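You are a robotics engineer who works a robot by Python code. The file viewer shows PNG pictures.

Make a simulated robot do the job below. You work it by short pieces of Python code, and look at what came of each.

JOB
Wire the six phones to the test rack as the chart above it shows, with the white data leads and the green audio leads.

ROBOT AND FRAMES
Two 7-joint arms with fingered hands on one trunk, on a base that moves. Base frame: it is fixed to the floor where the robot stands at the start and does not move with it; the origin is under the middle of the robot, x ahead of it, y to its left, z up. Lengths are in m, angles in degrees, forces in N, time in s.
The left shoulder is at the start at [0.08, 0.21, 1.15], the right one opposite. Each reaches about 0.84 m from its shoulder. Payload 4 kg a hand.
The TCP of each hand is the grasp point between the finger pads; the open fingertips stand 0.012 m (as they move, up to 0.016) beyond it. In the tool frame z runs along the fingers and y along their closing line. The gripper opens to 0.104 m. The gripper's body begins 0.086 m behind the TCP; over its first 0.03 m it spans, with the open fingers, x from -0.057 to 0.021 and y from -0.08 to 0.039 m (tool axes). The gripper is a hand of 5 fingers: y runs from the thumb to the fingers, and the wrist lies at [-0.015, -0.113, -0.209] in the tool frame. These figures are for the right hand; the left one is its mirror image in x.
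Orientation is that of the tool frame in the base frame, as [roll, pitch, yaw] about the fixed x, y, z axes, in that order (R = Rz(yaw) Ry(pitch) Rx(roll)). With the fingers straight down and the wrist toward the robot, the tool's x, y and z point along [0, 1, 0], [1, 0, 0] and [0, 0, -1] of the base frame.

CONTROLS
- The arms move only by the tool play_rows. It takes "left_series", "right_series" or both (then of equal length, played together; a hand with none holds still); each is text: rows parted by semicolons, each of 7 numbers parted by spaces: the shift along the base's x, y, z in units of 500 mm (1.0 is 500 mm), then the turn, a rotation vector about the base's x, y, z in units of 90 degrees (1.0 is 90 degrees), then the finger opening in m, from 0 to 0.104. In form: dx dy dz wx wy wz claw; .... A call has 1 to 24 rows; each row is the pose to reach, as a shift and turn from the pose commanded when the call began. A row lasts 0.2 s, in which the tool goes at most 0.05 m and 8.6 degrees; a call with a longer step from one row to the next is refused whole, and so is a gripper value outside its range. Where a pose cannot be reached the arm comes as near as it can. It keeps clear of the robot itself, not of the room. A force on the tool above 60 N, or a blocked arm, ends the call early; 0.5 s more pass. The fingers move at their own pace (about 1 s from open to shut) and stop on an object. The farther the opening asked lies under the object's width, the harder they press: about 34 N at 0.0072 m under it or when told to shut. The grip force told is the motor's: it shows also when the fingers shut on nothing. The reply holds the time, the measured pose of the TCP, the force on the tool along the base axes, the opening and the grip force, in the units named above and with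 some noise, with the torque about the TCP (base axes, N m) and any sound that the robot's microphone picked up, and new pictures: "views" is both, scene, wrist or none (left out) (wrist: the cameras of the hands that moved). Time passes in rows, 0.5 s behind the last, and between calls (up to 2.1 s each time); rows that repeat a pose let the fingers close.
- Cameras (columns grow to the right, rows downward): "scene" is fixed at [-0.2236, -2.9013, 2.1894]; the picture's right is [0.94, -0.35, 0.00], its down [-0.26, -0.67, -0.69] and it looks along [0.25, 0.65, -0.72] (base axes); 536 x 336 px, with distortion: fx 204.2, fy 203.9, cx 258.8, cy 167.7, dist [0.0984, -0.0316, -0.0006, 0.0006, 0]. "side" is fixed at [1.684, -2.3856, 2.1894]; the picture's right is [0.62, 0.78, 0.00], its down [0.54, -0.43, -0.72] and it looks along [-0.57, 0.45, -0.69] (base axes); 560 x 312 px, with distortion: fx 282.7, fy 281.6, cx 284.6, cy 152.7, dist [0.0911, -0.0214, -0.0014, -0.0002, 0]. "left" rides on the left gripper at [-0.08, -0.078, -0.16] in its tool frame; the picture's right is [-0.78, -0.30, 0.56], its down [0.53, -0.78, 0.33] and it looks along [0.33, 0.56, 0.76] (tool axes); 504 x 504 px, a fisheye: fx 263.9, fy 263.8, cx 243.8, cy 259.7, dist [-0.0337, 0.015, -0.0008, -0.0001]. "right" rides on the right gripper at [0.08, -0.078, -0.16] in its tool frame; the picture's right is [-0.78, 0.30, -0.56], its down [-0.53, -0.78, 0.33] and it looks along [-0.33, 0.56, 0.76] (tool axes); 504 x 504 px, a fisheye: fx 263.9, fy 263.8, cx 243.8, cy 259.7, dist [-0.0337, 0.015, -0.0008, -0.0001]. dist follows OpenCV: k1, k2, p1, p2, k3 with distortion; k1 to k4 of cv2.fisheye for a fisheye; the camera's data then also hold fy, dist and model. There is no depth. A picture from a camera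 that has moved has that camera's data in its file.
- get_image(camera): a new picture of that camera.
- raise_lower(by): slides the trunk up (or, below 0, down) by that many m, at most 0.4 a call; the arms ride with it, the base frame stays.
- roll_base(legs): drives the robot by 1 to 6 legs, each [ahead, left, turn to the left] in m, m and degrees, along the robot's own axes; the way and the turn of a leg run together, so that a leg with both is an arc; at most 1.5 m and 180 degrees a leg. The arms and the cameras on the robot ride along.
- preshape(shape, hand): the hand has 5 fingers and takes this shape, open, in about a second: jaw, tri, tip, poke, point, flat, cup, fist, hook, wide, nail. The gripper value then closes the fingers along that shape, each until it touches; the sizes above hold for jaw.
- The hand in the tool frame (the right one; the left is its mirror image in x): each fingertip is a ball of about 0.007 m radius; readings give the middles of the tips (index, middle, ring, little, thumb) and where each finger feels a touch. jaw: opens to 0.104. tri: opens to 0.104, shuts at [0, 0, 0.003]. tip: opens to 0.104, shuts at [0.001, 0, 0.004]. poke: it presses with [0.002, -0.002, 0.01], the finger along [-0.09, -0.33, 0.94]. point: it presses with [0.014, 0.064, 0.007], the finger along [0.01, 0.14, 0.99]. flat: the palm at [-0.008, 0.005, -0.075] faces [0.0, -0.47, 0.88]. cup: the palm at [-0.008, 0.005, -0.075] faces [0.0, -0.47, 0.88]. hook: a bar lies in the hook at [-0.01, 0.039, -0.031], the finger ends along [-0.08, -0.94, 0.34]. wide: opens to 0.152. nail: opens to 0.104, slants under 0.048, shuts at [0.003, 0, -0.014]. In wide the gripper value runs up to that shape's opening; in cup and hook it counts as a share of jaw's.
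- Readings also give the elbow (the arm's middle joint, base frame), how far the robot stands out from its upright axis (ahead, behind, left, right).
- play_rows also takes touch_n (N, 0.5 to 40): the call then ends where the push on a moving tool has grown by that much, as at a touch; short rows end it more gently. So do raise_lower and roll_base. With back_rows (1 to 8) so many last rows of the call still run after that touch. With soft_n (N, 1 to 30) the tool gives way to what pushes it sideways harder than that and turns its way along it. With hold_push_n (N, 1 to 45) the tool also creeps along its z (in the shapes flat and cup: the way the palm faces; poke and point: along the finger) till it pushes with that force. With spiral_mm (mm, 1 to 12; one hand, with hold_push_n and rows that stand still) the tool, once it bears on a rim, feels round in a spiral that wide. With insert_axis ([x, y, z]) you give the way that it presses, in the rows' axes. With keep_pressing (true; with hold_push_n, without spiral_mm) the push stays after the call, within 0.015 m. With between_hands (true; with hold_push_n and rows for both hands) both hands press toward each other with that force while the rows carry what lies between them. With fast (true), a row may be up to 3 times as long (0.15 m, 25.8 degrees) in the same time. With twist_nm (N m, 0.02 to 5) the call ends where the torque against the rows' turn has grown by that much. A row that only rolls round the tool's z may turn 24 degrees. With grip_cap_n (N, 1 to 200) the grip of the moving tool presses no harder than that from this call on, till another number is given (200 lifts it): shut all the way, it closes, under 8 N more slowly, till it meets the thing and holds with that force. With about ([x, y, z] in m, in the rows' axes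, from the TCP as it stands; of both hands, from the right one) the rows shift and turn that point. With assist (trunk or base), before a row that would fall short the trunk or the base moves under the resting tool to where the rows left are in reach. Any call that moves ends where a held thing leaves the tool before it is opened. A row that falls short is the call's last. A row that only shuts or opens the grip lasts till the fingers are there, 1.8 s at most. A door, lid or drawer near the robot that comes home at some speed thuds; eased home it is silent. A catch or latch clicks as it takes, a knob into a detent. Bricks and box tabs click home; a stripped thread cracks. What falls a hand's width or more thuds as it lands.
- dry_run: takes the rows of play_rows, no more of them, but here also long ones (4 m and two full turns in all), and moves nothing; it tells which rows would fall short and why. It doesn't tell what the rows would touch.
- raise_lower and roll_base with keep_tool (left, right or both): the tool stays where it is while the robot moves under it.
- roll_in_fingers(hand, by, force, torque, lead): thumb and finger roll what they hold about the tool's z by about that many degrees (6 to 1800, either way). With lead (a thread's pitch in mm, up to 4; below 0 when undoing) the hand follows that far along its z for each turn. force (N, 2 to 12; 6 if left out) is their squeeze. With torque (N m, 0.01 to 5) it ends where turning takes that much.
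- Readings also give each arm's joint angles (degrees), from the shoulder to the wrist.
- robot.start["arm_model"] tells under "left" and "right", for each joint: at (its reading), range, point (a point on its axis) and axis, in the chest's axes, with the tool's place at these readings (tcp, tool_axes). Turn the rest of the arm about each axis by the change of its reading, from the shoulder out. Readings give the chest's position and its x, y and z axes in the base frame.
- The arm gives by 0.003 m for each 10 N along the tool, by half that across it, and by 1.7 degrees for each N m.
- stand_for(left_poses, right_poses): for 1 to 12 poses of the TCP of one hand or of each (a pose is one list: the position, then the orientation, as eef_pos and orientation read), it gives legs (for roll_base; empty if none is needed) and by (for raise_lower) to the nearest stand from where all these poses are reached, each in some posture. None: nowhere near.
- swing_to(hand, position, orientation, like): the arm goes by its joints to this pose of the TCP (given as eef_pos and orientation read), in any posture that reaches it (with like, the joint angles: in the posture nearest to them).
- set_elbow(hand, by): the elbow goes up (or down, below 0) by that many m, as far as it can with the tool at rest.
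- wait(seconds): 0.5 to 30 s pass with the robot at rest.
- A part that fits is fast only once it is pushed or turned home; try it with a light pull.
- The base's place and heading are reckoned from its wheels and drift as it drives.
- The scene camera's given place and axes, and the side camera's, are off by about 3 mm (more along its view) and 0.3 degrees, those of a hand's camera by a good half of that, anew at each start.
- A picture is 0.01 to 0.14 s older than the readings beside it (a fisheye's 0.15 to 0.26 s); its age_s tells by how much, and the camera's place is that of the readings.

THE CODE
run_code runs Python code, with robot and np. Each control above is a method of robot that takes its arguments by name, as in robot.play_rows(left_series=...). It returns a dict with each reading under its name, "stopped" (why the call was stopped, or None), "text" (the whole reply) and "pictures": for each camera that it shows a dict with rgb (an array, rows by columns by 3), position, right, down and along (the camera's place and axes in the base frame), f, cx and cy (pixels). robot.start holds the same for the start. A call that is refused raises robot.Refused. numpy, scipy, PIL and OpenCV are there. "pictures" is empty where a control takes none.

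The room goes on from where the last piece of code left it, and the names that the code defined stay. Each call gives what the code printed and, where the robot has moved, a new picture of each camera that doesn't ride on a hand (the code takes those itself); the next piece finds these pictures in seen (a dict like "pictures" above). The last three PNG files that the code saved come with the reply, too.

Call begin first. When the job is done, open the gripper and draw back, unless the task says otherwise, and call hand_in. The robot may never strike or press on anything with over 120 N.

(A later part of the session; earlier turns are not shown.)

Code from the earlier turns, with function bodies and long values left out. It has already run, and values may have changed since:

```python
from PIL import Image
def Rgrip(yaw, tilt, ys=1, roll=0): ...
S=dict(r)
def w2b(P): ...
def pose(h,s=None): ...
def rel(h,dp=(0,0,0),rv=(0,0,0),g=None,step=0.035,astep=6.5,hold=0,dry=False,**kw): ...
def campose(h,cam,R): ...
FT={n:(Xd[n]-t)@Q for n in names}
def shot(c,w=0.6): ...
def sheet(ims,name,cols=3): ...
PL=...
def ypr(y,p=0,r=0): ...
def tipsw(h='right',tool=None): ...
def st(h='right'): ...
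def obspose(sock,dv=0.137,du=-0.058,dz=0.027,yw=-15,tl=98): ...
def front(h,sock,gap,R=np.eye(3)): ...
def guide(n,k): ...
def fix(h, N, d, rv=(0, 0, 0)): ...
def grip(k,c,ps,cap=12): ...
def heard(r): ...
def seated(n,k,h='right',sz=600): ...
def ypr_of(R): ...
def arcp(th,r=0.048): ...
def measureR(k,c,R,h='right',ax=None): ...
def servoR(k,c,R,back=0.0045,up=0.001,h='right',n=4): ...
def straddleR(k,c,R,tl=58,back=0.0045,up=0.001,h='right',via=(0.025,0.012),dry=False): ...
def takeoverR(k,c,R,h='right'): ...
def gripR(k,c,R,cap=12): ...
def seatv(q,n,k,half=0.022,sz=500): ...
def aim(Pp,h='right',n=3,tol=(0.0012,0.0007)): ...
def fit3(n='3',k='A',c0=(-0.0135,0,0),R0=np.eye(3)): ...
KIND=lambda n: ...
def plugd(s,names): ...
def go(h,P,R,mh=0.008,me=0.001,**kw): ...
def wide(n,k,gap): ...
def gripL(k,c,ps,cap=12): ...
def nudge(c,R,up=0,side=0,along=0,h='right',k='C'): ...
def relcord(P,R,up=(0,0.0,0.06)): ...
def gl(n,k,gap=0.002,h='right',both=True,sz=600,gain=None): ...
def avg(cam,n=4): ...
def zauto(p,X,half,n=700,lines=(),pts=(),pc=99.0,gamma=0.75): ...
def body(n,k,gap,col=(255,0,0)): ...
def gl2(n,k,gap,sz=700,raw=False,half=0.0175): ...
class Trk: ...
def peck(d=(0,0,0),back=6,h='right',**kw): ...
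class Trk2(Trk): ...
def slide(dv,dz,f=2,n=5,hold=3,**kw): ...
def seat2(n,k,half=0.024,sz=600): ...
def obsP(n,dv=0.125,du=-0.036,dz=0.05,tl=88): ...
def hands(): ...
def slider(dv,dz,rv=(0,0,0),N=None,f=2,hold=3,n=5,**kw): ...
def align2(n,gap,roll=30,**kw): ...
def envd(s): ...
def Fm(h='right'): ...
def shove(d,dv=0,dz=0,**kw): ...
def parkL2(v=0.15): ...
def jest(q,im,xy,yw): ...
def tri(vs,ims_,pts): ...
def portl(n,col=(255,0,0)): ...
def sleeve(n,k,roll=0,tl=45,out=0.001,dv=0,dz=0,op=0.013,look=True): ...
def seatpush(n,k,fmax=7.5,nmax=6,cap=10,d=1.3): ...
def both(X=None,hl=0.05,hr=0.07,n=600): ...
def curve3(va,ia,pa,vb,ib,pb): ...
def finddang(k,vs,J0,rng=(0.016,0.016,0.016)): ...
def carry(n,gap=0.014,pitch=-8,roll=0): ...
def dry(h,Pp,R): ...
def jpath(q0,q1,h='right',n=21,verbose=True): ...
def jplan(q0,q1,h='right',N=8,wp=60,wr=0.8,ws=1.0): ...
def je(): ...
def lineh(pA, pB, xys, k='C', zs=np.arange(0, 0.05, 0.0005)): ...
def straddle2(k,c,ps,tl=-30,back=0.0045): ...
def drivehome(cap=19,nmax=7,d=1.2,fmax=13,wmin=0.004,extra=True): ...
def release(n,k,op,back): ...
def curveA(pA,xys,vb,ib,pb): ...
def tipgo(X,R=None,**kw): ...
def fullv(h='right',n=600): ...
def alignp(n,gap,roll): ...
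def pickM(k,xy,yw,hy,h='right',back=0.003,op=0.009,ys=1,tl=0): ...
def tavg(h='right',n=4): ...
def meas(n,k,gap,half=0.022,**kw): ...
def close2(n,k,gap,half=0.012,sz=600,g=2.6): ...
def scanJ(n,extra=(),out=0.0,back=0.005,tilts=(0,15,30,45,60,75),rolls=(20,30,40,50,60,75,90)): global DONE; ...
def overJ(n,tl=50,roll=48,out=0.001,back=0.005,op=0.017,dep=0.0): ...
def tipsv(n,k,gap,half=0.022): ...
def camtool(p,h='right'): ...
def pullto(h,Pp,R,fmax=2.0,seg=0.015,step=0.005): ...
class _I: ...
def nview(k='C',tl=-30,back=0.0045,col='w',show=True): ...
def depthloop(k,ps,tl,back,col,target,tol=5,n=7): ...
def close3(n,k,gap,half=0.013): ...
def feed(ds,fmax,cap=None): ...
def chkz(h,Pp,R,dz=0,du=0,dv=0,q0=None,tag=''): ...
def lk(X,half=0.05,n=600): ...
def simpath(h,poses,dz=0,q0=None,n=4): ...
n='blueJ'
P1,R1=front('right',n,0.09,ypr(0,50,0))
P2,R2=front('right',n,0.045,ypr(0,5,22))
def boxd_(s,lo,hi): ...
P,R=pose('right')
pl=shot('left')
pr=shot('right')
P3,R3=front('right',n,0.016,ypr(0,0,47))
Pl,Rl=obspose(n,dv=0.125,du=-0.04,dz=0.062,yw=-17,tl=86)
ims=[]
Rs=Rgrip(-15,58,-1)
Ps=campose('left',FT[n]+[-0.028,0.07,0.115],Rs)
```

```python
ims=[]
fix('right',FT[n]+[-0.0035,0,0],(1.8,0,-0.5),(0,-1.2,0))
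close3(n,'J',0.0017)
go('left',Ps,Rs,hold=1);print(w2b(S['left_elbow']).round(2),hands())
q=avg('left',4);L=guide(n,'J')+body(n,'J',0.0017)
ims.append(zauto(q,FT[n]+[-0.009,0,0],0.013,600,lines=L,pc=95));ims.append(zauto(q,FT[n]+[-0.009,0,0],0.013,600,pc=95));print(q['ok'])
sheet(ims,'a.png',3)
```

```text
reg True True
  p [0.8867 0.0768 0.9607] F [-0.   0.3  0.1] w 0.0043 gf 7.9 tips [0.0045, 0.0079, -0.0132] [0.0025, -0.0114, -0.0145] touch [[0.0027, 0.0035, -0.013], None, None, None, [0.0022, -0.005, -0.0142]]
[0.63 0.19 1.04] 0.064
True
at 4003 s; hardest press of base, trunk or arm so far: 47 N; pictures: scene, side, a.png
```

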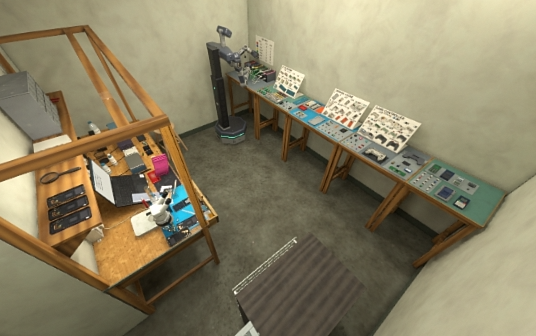

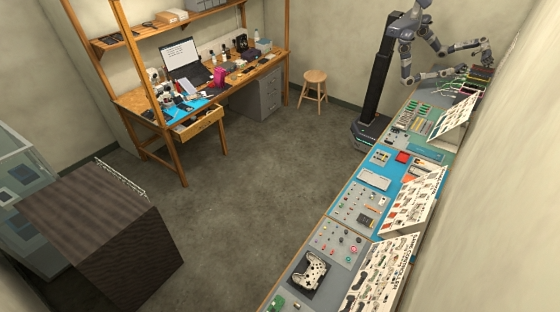

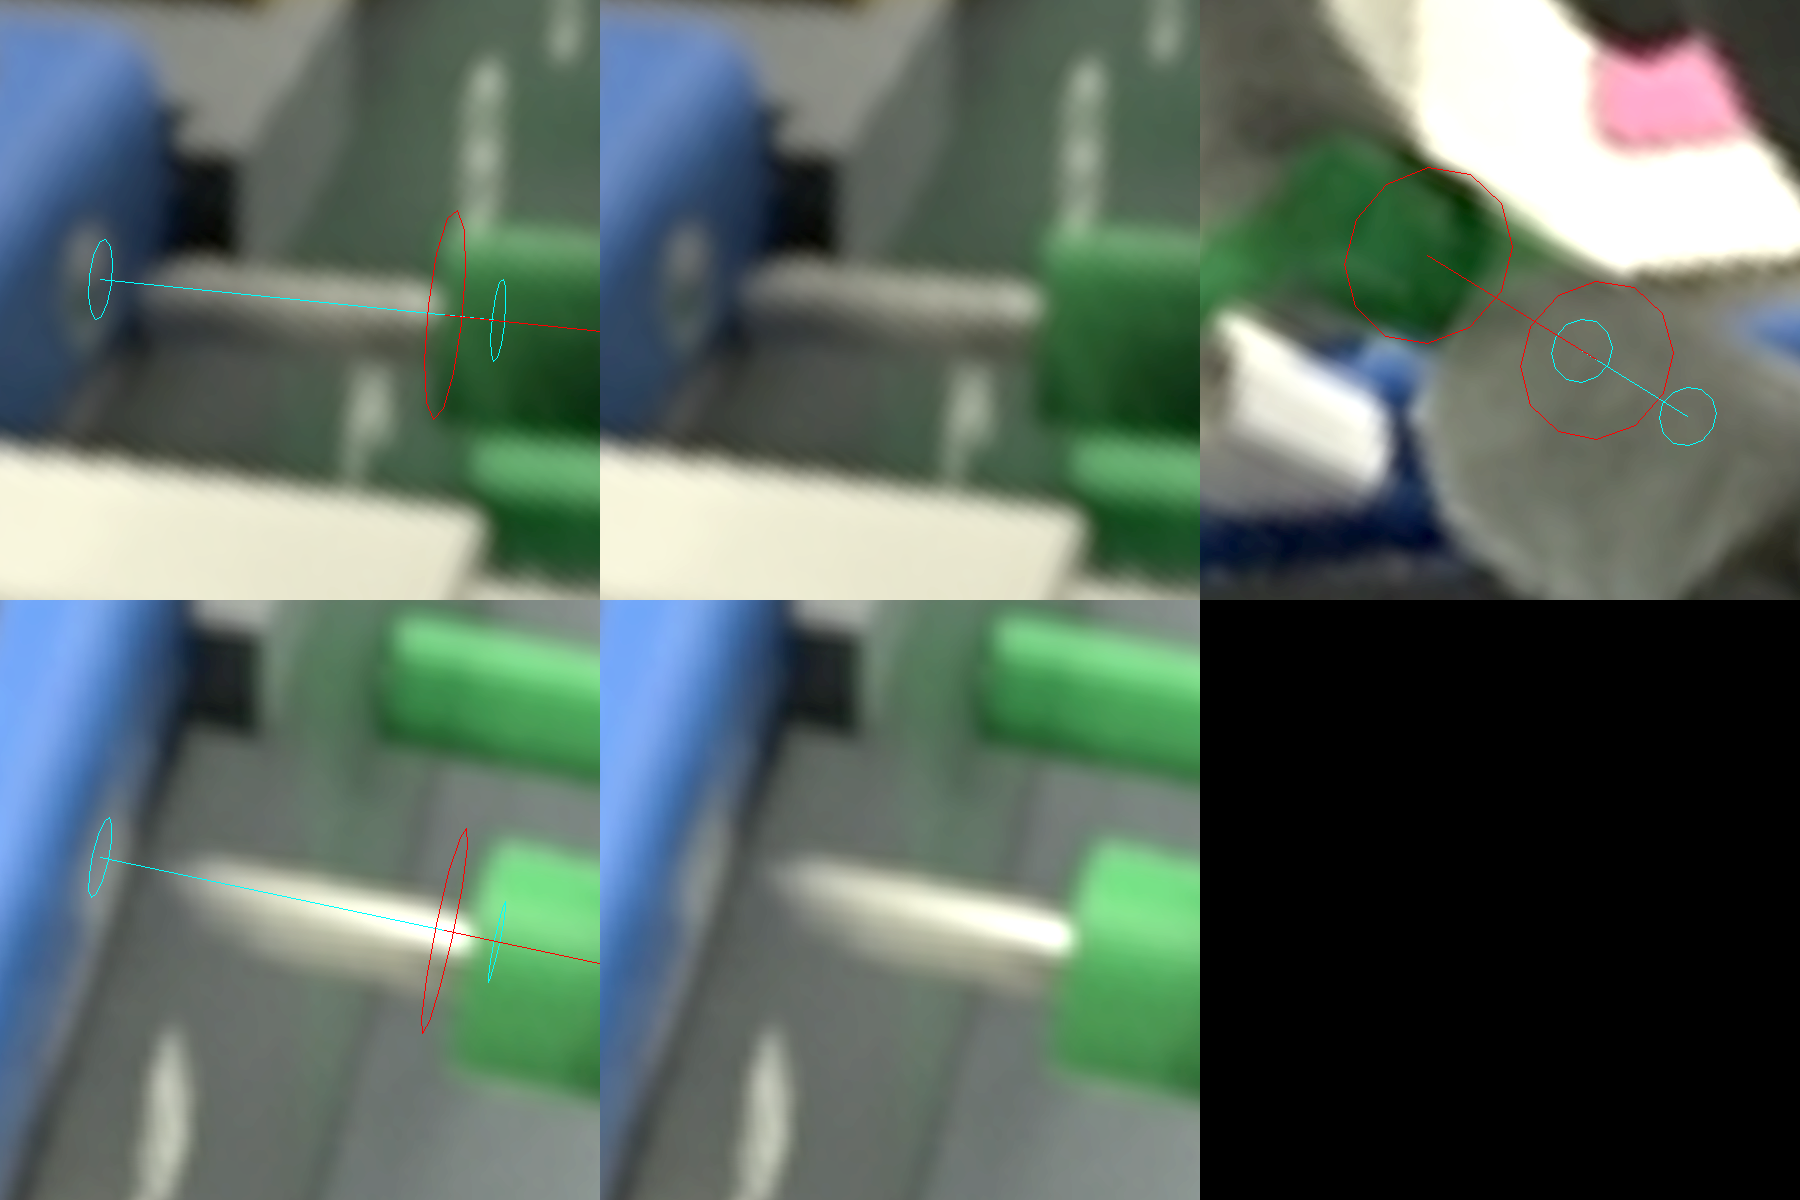

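```python
ims=[]
shove(1.0,-0.6,0.2)
go('left',Pl,Rl,hold=1)
close3(n,'J',0.001)
for d in (1.4,1.4,1.4):
    r=shove(d)
    if Fm()[0]<-1.8: break
close3(n,'J',-0.003)
```

```text
shove 1.0 F [0.2 0.3 0.4] w 0.0043 gf 6.7  [[0.0031, 0.0043, -0.0129], [0.0021, -0.0054, -0.014]]
  reg True True
  p [0.8884 0.0776 0.9599] F [-0.1  0.2 -0.1] w 0.0043 gf 7.7 tips [0.0045, 0.0079, -0.0132] [0.0025, -0.0114, -0.0145] touch [[0.002, 0.0042, -0.0127], None, None, None, [0.0011, -0.0045, -0.0144]]
  shove 1.4 F [-0.3  0.1  0.2] w 0.0043 gf 6.5  [[0.0025, 0.0034, -0.0118], [0.0016, -0.0041, -0.0146]]
  shove 1.4 F [-0.1 -0.2 -0.2] w 0.0043 gf 7.3  [[0.0031, 0.0038, -0.0129], [0.0015, -0.0045, -0.0133]]
  shove 1.4 F [-0.5  0.2 -0.1] w 0.0043 gf 6.6  [[0.0026, 0.0039, -0.0142], [0.0026, -0.0047, -0.0136]]
  reg True True
  p [0.8921 0.0777 0.9584] F [ 0.2 -0.1  0.2] w 0.0043 gf 6.8 tips [0.0045, 0.0079, -0.0132] [0.0025, -0.0114, -0.0145] touch [[0.0033, 0.0044, -0.014], None, None, None, [0.0015, -0.0046, -0.0141]]
at 4013 s; hardest press of base, trunk or arm so far: 47 N; pictures: scene, side, a.png
```

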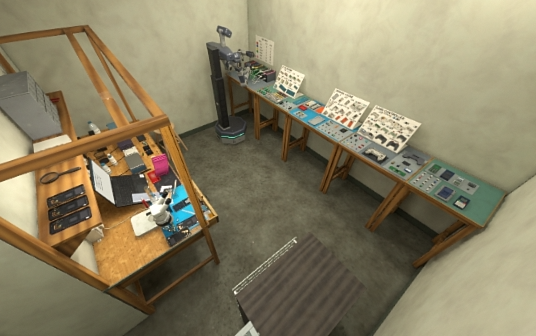

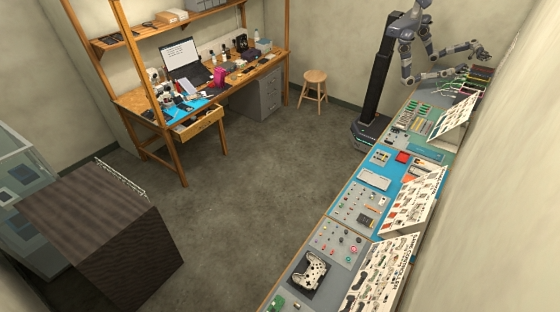

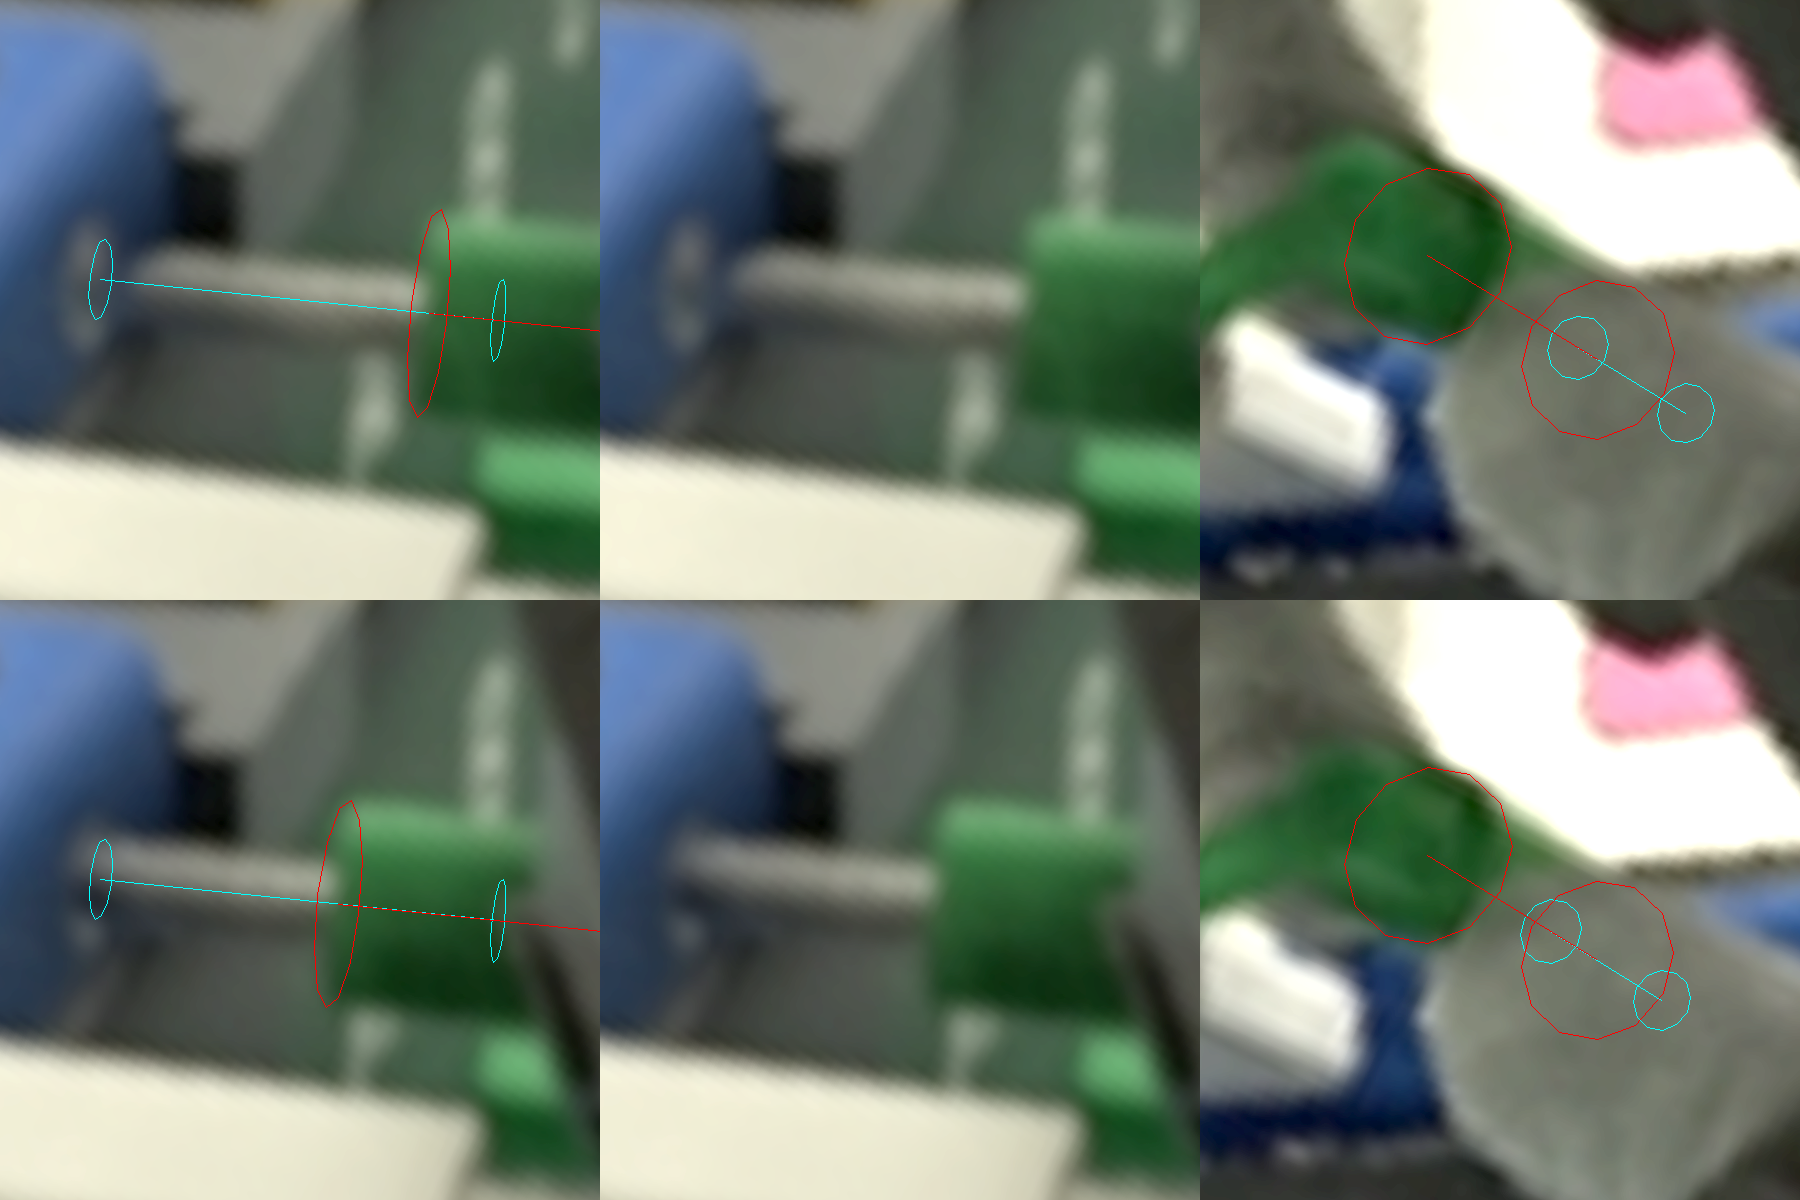

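```python
ims=[]
r=feed([1.5]*6,4.8,cap=8)
close3(n,'J',-0.009)
```

```text
shove 1.5 F [-0.5  0.3 -0.1] w 0.0039 gf 8.4  [[0.0018, 0.0024, -0.0119], [0.0016, -0.0049, -0.014]]
  shove 1.5 F [-2.2  0.8 -0.1] w 0.0039 gf 8.2  [[0.0021, 0.0033, -0.0126], [0.002, -0.0045, -0.0139]]
  shove 1.5 F [-3.1  0.6 -0.1] w 0.0045 gf 7.6  [[0.002, 0.0042, -0.0129], [0.0021, -0.0048, -0.0133]]
  shove 1.5 F [-3.2  0.7  0.1] w 0.0046 gf 8.5  [[0.0021, 0.0038, -0.0127], [0.0017, -0.0056, -0.0144]]
  shove 1.5 F [-2.7  0.9 -0.9] w 0.0045 gf 8.1  [[0.002, 0.0038, -0.0129], [0.001, -0.0051, -0.0134]]
  shove 1.5 F [-4.3  0.3 -1.2] w 0.0046 gf 7.4  [[0.0026, 0.0038, -0.0134], [0.0017, -0.0054, -0.0135]]
  reg True True
  p [0.9009 0.0768 0.9591] F [-4.3  0.3 -1.1] w 0.0046 gf 8.1 tips [0.0041, 0.0088, -0.0142] [0.003, -0.0106, -0.0167] touch [[0.0022, 0.0033, -0.0139], None, None, None, [0.0017, -0.0057, -0.0125]]
at 4022 s; hardest press of base, trunk or arm so far: 47 N; pictures: scene, side, a.png
```

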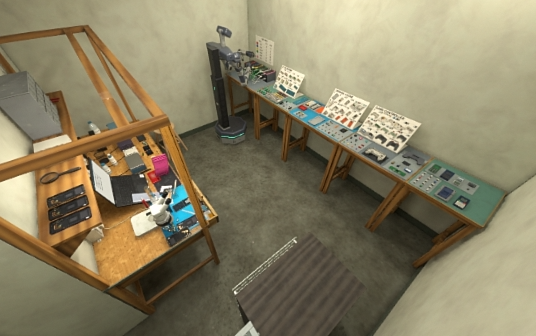

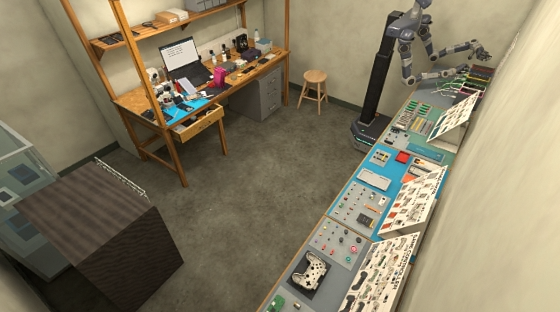

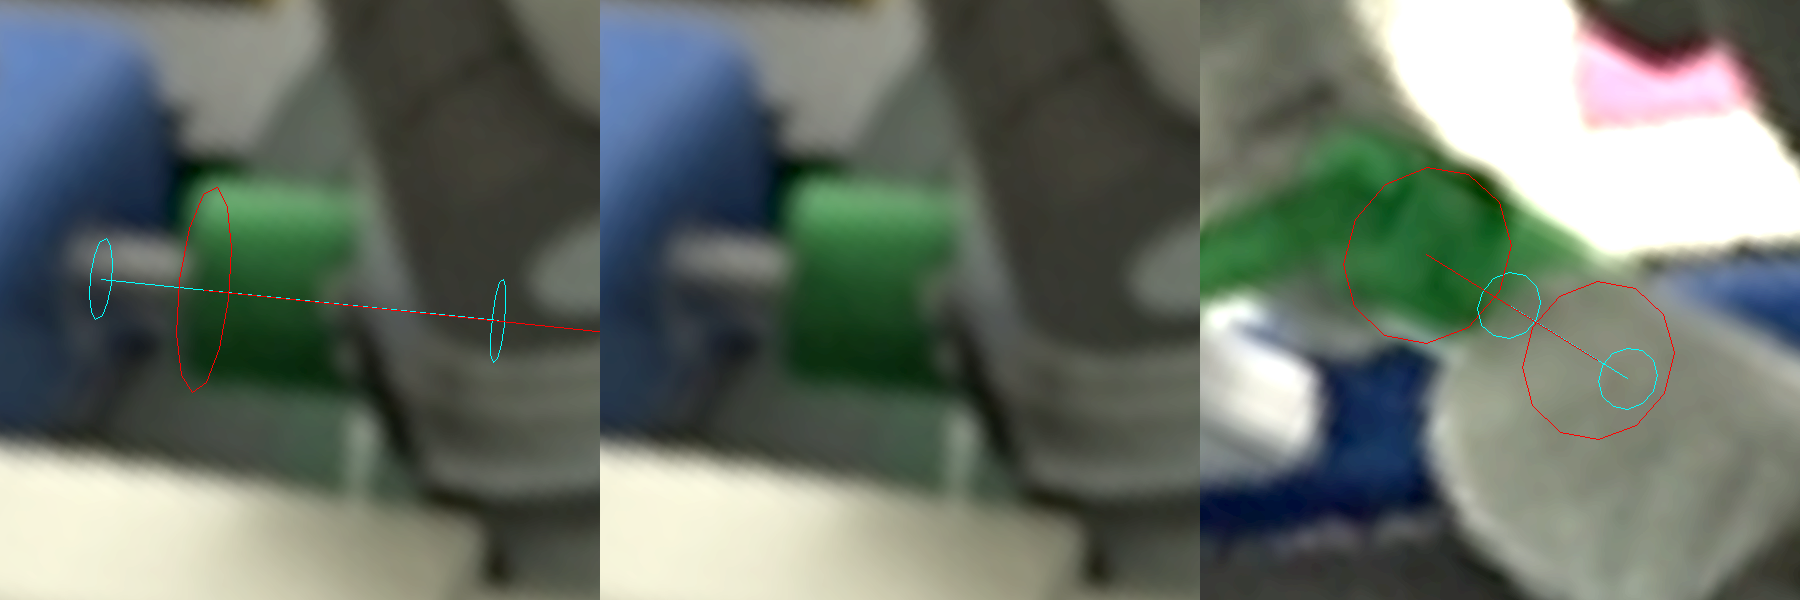

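```python
ims=[]
shove(0.8,0,-0.5,grip_cap_n=12)
r=feed([1.3]*4,8.5,cap=13)
close3(n,'J',-0.0137)
```

```text
shove 0.8 F [-3.2  0.2 -1.8] w 0.0044 gf 11.8  [[0.0041, 0.004, -0.0139], [0.0007, -0.0053, -0.0132]]
  shove 1.3 F [-5.2 -0.2 -1.1] w 0.0044 gf 13.1  [[0.0036, 0.003, -0.0151], [0.002, -0.0052, -0.014]]
  shove 1.3 F [-6.  -0.1 -0.9] w 0.0046 gf 13.1  [[0.0044, 0.0039, -0.0152], [0.0021, -0.0052, -0.0153]]
  shove 1.3 F [-6.3  0.5 -1.3] w 0.0046 gf 13.3  [[0.0053, 0.0035, -0.0157], [0.003, -0.0049, -0.0153]]
  shove 1.3 F [-6.5 -0.5 -1.4] w 0.0046 gf 13.2  [[0.0055, 0.0033, -0.0157], [0.0037, -0.0045, -0.0163]]
  reg True True
  p [0.9056 0.0759 0.958 ] F [-6.6 -0.1 -1.1] w 0.003 gf 12.5 tips [0.008, 0.0051, -0.0151] [0.0067, -0.0079, -0.0176] touch [[0.0054, 0.0024, -0.0177], None, None, None, [0.0029, -0.0038, -0.0193]]
at 4030 s; hardest press of base, trunk or arm so far: 47 N; pictures: scene, side, a.png
```

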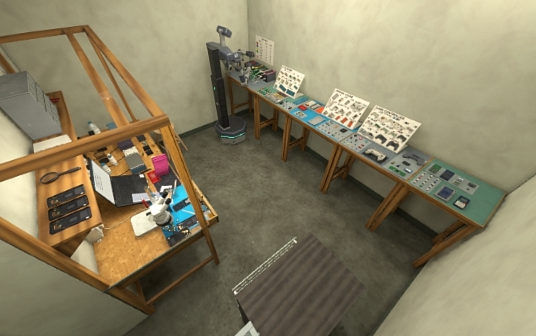

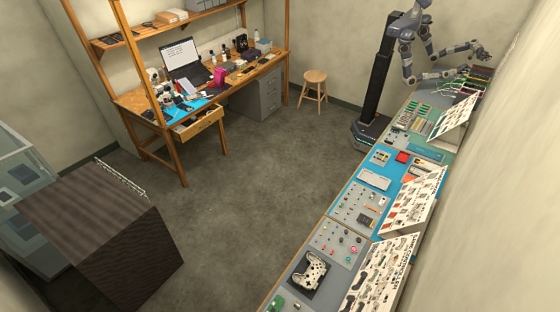

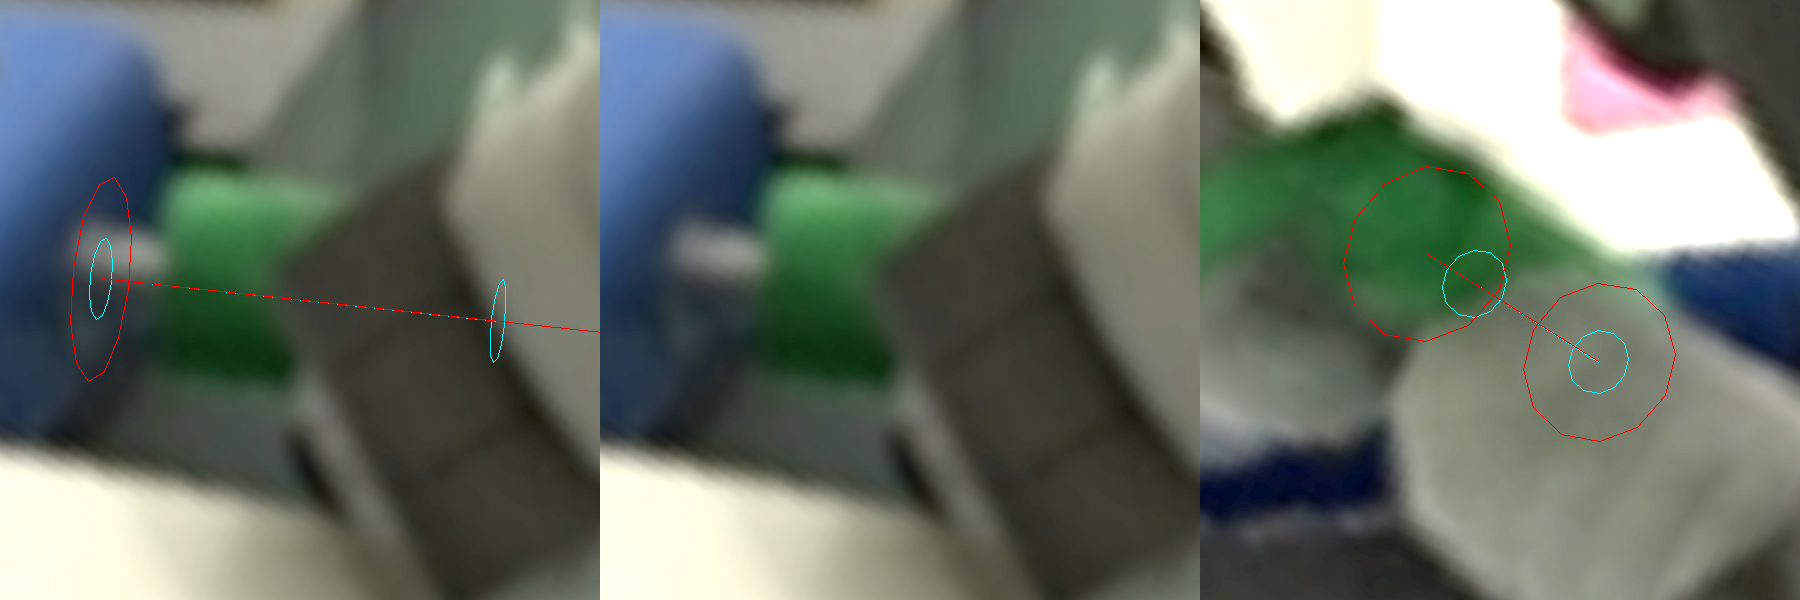

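```python
ims=[]
r=rel('right',[-0.0022,0,0],g=0.014,hold=3,step=0.001,grip_cap_n=12);st()
close3(n,'J',-0.0105)
```

```text
p [0.9052 0.0776 0.9587] F [ 0.  -0.3  0.2] w 0.0143 gf 0.1 tips [0.003, 0.0143, -0.0132] [0.0022, -0.0148, -0.0149] touch None
  reg True True
  p [0.9052 0.0776 0.9588] F [-0.1  0.2  0. ] w 0.0143 gf 0.0 tips [0.003, 0.0143, -0.0132] [0.0022, -0.0148, -0.0149] touch None
at 4034 s; hardest press of base, trunk or arm so far: 47 N; pictures: scene, side, a.png
```

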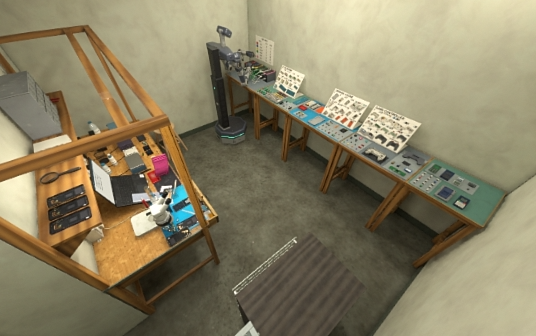

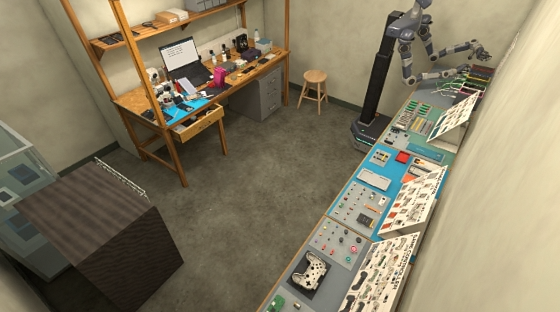

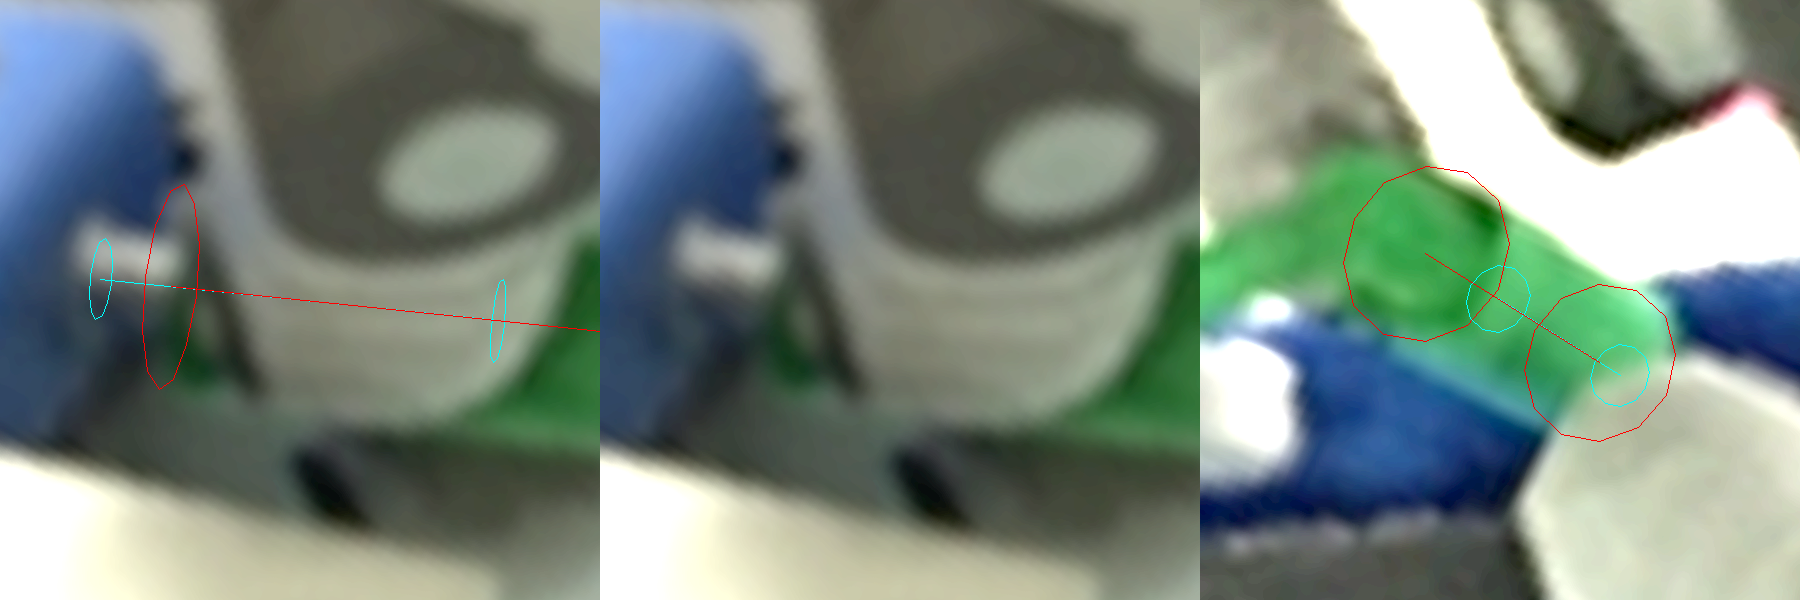

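```python
ims=[]
upc=ypr(0,0,47)[:,2]
rel('right',np.array([-0.005,0,0])+upc*0.0012,step=0.002,hold=2)
tipsv(n,'J',-0.0103)
T=tipsw('right',gl.p['tool']);print(((T-FT[n])@ypr(0,0,47)*1e3).round(1))
sheet(ims,'a.png',2)
```

```text
reg True True mid of tips - axis mm [-21.2  -0.8   0.8]
  p [0.8997 0.0754 0.9585] F [-0.  -0.4  0.2] w 0.0143 gf 0.0 tips [0.003, 0.0143, -0.0132] [0.0022, -0.0148, -0.0149] touch None
[[-20.9  14.6   0.2]
 [-21.4 -14.6   2. ]]
at 4036 s; hardest press of base, trunk or arm so far: 47 N; pictures: scene, side, a.png
```

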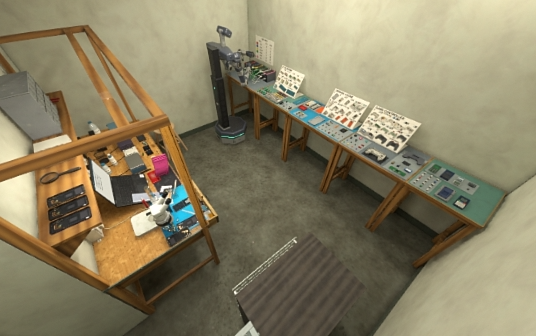

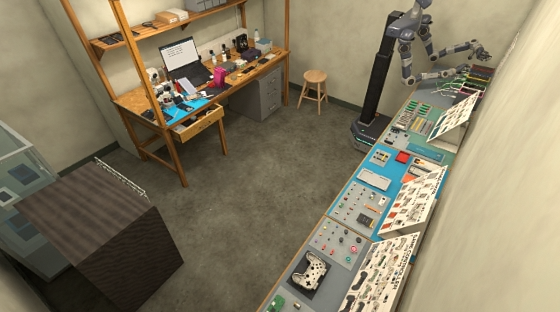

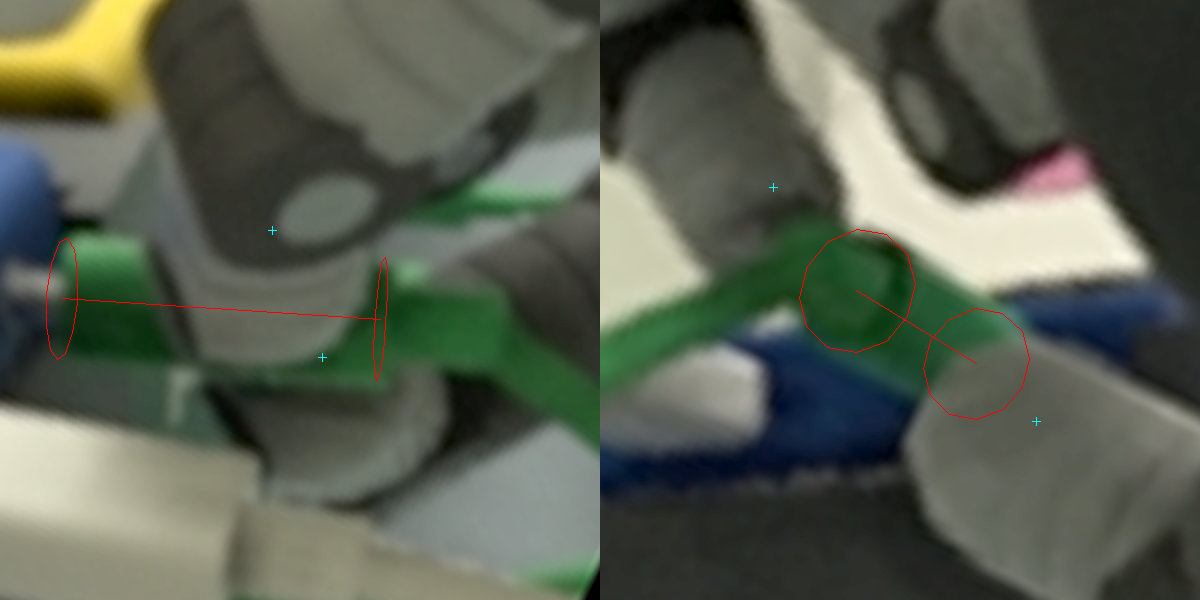

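```python
ims=[]
nview('J',-35,0.005,'g')
rel('right',-upc*0.0004,step=0.001,hold=2)
nview('J',-35,0.005,'g')
rel('right',g=0,hold=3,grip_cap_n=5);st();print((Fm()@ypr(0,0,47)).round(1))
nview('J',-35,0.005,'g')
sheet(ims,'a.png',3)
```

```text
plug x 302 115
  plug x 307 127
  p [0.9009 0.0768 0.9584] F [0.4 0.3 0.4] w 0.0059 gf 5.0 tips [0.0042, 0.0083, -0.0143] [0.0025, -0.0113, -0.0159] touch [[0.0007, 0.0039, -0.0129], None, None, None, [0.0025, -0.0049, -0.0155]]
[0.4 0.5 0.1]
  plug x 390 133
at 4040 s; hardest press of base, trunk or arm so far: 47 N; pictures: scene, side, a.png
```

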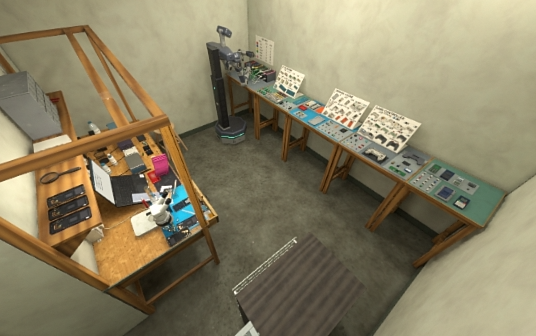

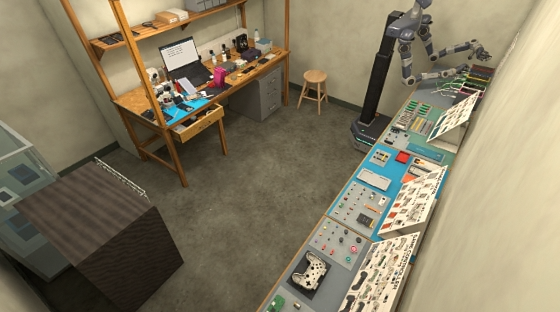

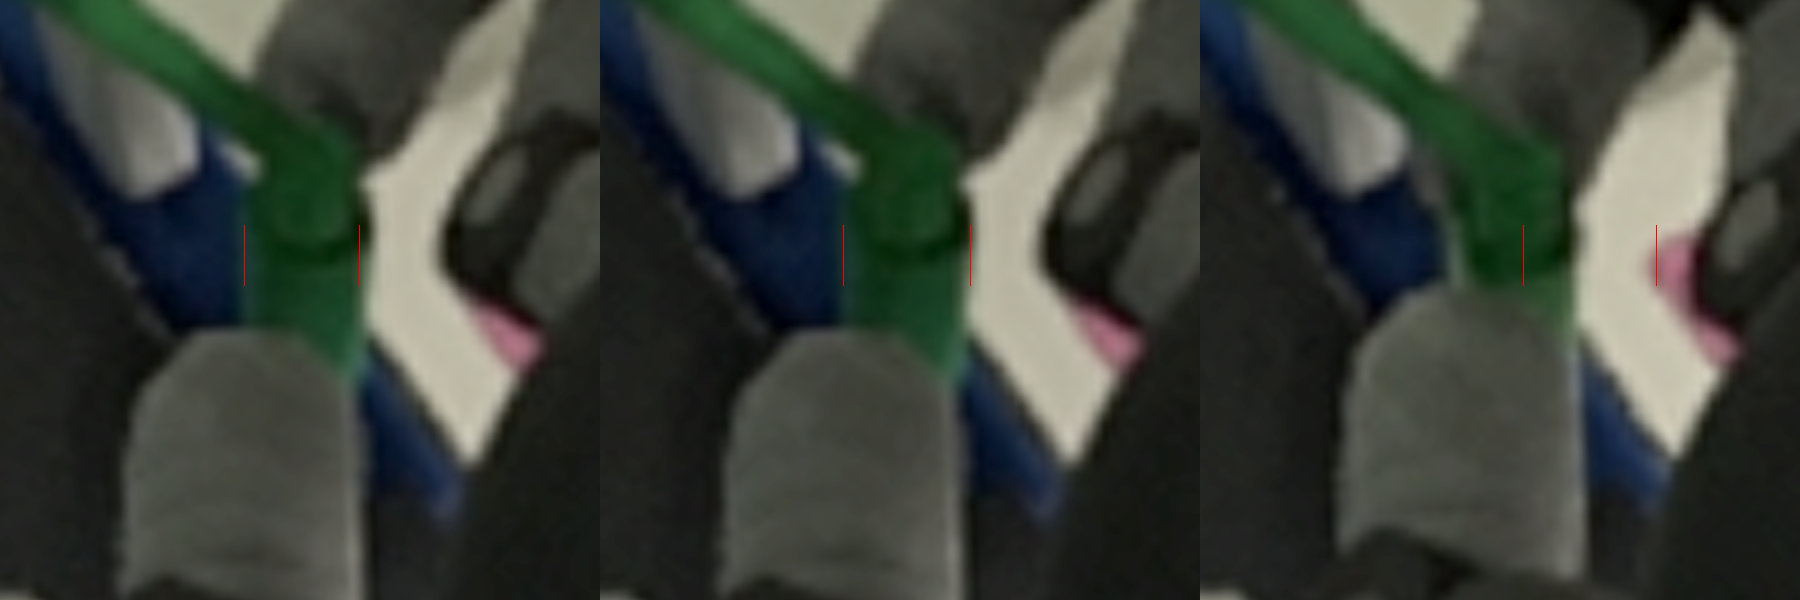

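```python
ims=[]
rel('right',g=0.0145,hold=3);rel('right',upc*0.0018+[-0.0005,0,0],step=0.001,hold=2)
nview('J',-35,0.005,'g')
rel('right',g=0,hold=3,grip_cap_n=5);st();print((Fm()@ypr(0,0,47)).round(1))
nview('J',-35,0.005,'g')
sheet(ims,'a.png',3)
```

```text
plug x 279 125
  p [0.8989 0.0751 0.96  ] F [0.3 0.4 0.4] w 0.0062 gf 5.1 tips [0.0036, 0.0087, -0.0142] [0.002, -0.0125, -0.0166] touch [[0.0021, 0.0041, -0.0111], None, None, None, [0.0026, -0.0069, -0.0157]]
[ 0.3  0.6 -0. ]
  plug x 278 127
at 4046 s; hardest press of base, trunk or arm so far: 47 N; pictures: scene, side, a.png
```

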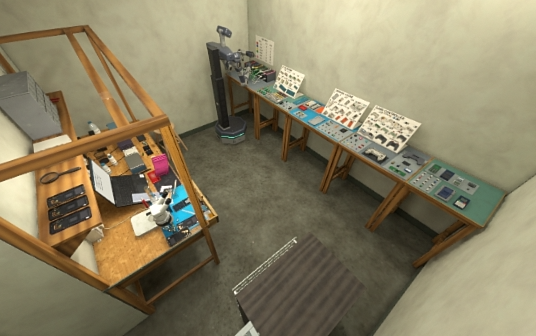

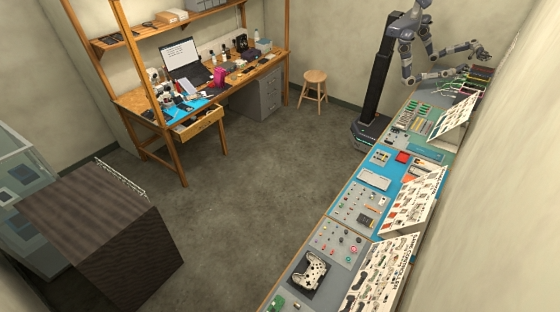

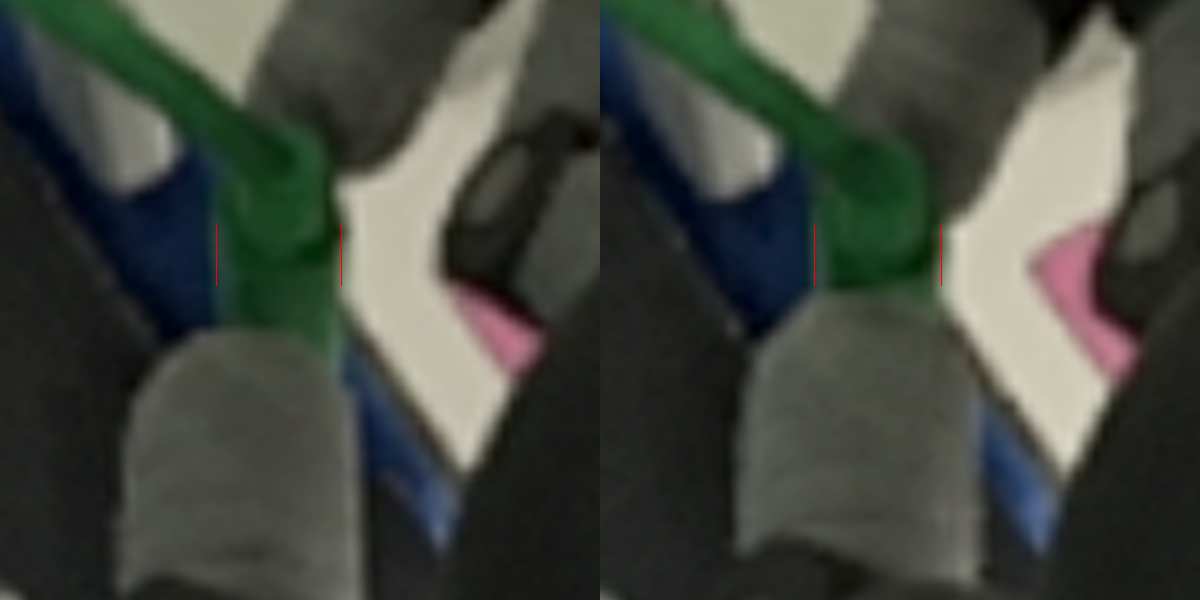

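```python
ims=[]
Q=ypr(0,0,47)
for d,cap in ((1.2,9),(1.2,12),(1.2,14),(1.2,15)):
    r=shove(d,grip_cap_n=cap);print('     rolled F',(Fm()@Q).round(1),S['right_fingertips'][0],S['right_fingertips'][4])
    if heard(r) or Fm()[0]<-8.5 or S['right_grip_width']<0.0038 or np.abs(Fm()[1:]).max()>2.5: break
nview('J',-35,0.005,'g');ims=ims[-1:]
q=avg('left',3);ims.append(zauto(q,FT[n]+[-0.009,0,0],0.013,600,lines=guide(n,'J')+body(n,'J',-0.0137),pc=95))
sheet(ims,'a.png',3)
```

```text
shove 1.2 F [-2.2  1.1  1.3] w 0.0056 gf 9.1  [[-0.0004, 0.0044, -0.009], [0.002, -0.0057, -0.0124]]
     rolled F [-2.2  1.7  0.1] [0.0036, 0.0087, -0.0142] [0.0031, -0.0118, -0.0152]
  shove 1.2 F [-2.4  0.1  1.3] w 0.0051 gf 12.2  [[0.0056, 0.0042, -0.0129], [0.0028, -0.0048, -0.0128]]
     rolled F [-2.4  1.   0.8] [0.0067, 0.008, -0.0139] [0.002, -0.0102, -0.0158]
  shove 1.2 F [-2.8  1.7  1.2] w 0.005 gf 14.1  [[-0.0006, 0.0027, -0.0106], [0.0035, -0.0055, -0.0131]]
     rolled F [-2.8  2.  -0.4] [0.0043, 0.008, -0.0137] [0.004, -0.0115, -0.0146]
  shove 1.2 F [-4.4  2.2  1.2] w 0.0052 gf 14.9  [[0.0001, 0.003, -0.0095], [0.0033, -0.0056, -0.013]]
     rolled F [-4.4  2.4 -0.8] [0.0043, 0.008, -0.0137] [0.0039, -0.0109, -0.0152]
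  plug x 287 125
at 4051 s; hardest press of base, trunk or arm so far: 47 N; pictures: scene, side, a.png
```

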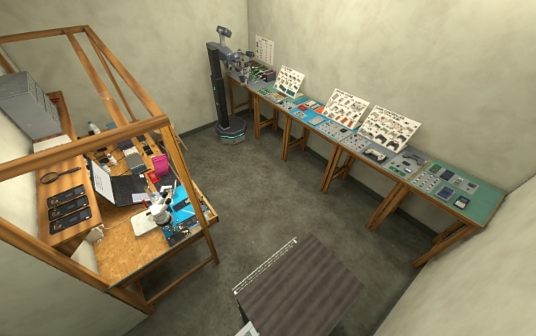

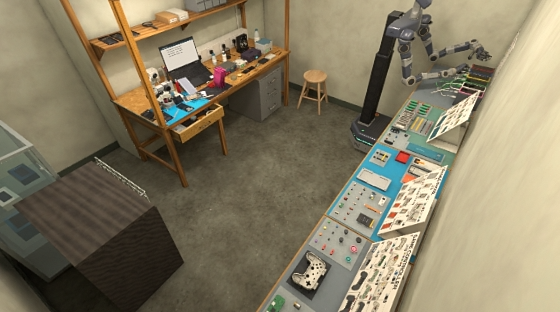

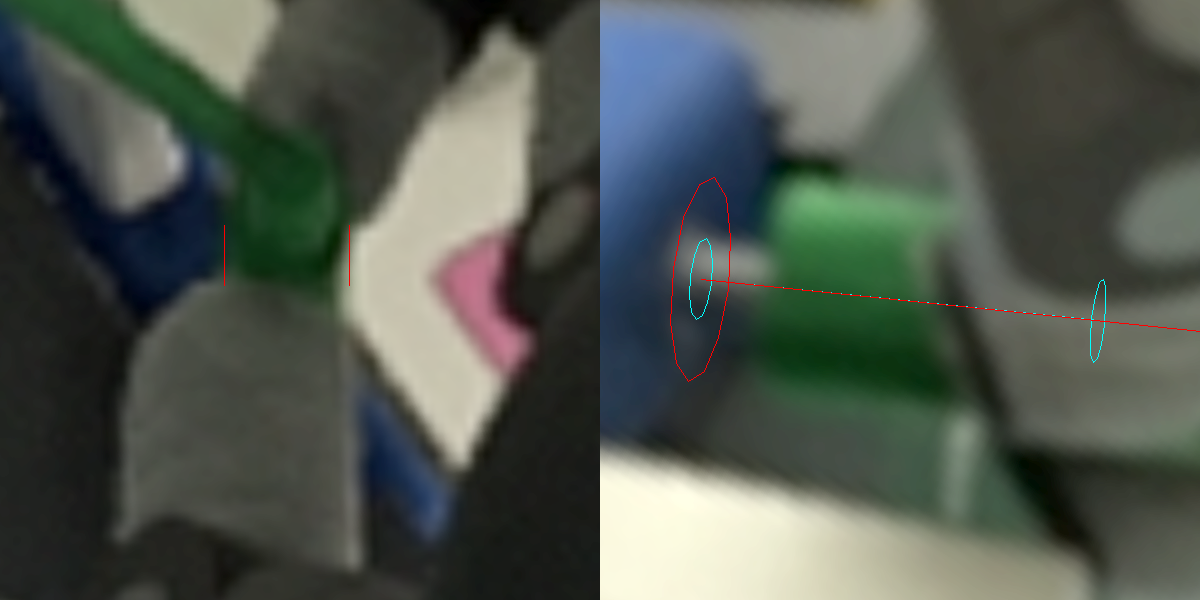

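```python
ims=[]
def shoveJ(d,cap):
    f=Fm()@Q;e=Q[:,1]*float(np.clip(f[1]*0.3,-0.7,0.7)) if abs(f[1])>0.8 else np.zeros(3)
    r=shove(d,e[1],e[2],grip_cap_n=cap);print('     rolled F',(Fm()@Q).round(1),S['right_fingertips'][0],S['right_fingertips'][4]);return r
for d,cap in ((1.1,15),(1.1,16),(1.1,17),(1.1,17),(1.1,17)):
    r=shoveJ(d,cap)
    if heard(r) or Fm()[0]<-10 or S['right_grip_width']<0.0038 or np.abs(Fm()[1:]).max()>3: break
nview('J',-35,0.005,'g');ims=ims[-1:]
q=avg('left',3);ims.append(zauto(q,FT[n]+[-0.009,0,0],0.013,600,lines=guide(n,'J')+body(n,'J',-0.0137),pc=95))
sheet(ims,'a.png',3)
```

```text
shove 1.1 F [-6.8  1.1  0.5] w 0.0056 gf 15.2  [[0.0001, 0.003, -0.0103], [0.0027, -0.0056, -0.011]]
     rolled F [-6.8  1.1 -0.4] [0.0043, 0.008, -0.0137] [0.0039, -0.0109, -0.0152]
  shove 1.1 F [-6.8 -1.   0.2] w 0.0052 gf 15.6  [[0.0038, 0.0033, -0.0114], [0.0007, -0.0053, -0.0115]]
     rolled F [-6.8 -0.5  0.9] [0.0061, 0.0075, -0.0142] [0.0022, -0.0103, -0.0158]
  shove 1.1 F [-8.4 -1.3  0.1] w 0.0052 gf 17.0  [[0.002, 0.0037, -0.0119], [0.0003, -0.0047, -0.011]]
     rolled F [-8.4 -0.8  1. ] [0.0061, 0.0075, -0.0142] [0.003, -0.0106, -0.0151]
  shove 1.1 F [-6.9 -1.7 -0.1] w 0.0051 gf 16.7  [[0.0017, 0.0029, -0.0109], [0.0004, -0.0045, -0.0107]]
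     rolled F [-6.9 -1.2  1.2] [0.0061, 0.0075, -0.0142] [0.003, -0.0106, -0.0151]
  > heard: snap
  shove 1.1 F [-5.8  1.6  0.7] w 0.0055 gf 17.0 snap [[0.0008, 0.0029, -0.0098], [0.0022, -0.0067, -0.0123]]
     rolled F [-5.8  1.7 -0.7] [0.0028, 0.0071, -0.0139] [0.005, -0.0109, -0.0151]
  plug x 381 133
at 4058 s; hardest press of base, trunk or arm so far: 47 N; pictures: scene, side, a.png
```

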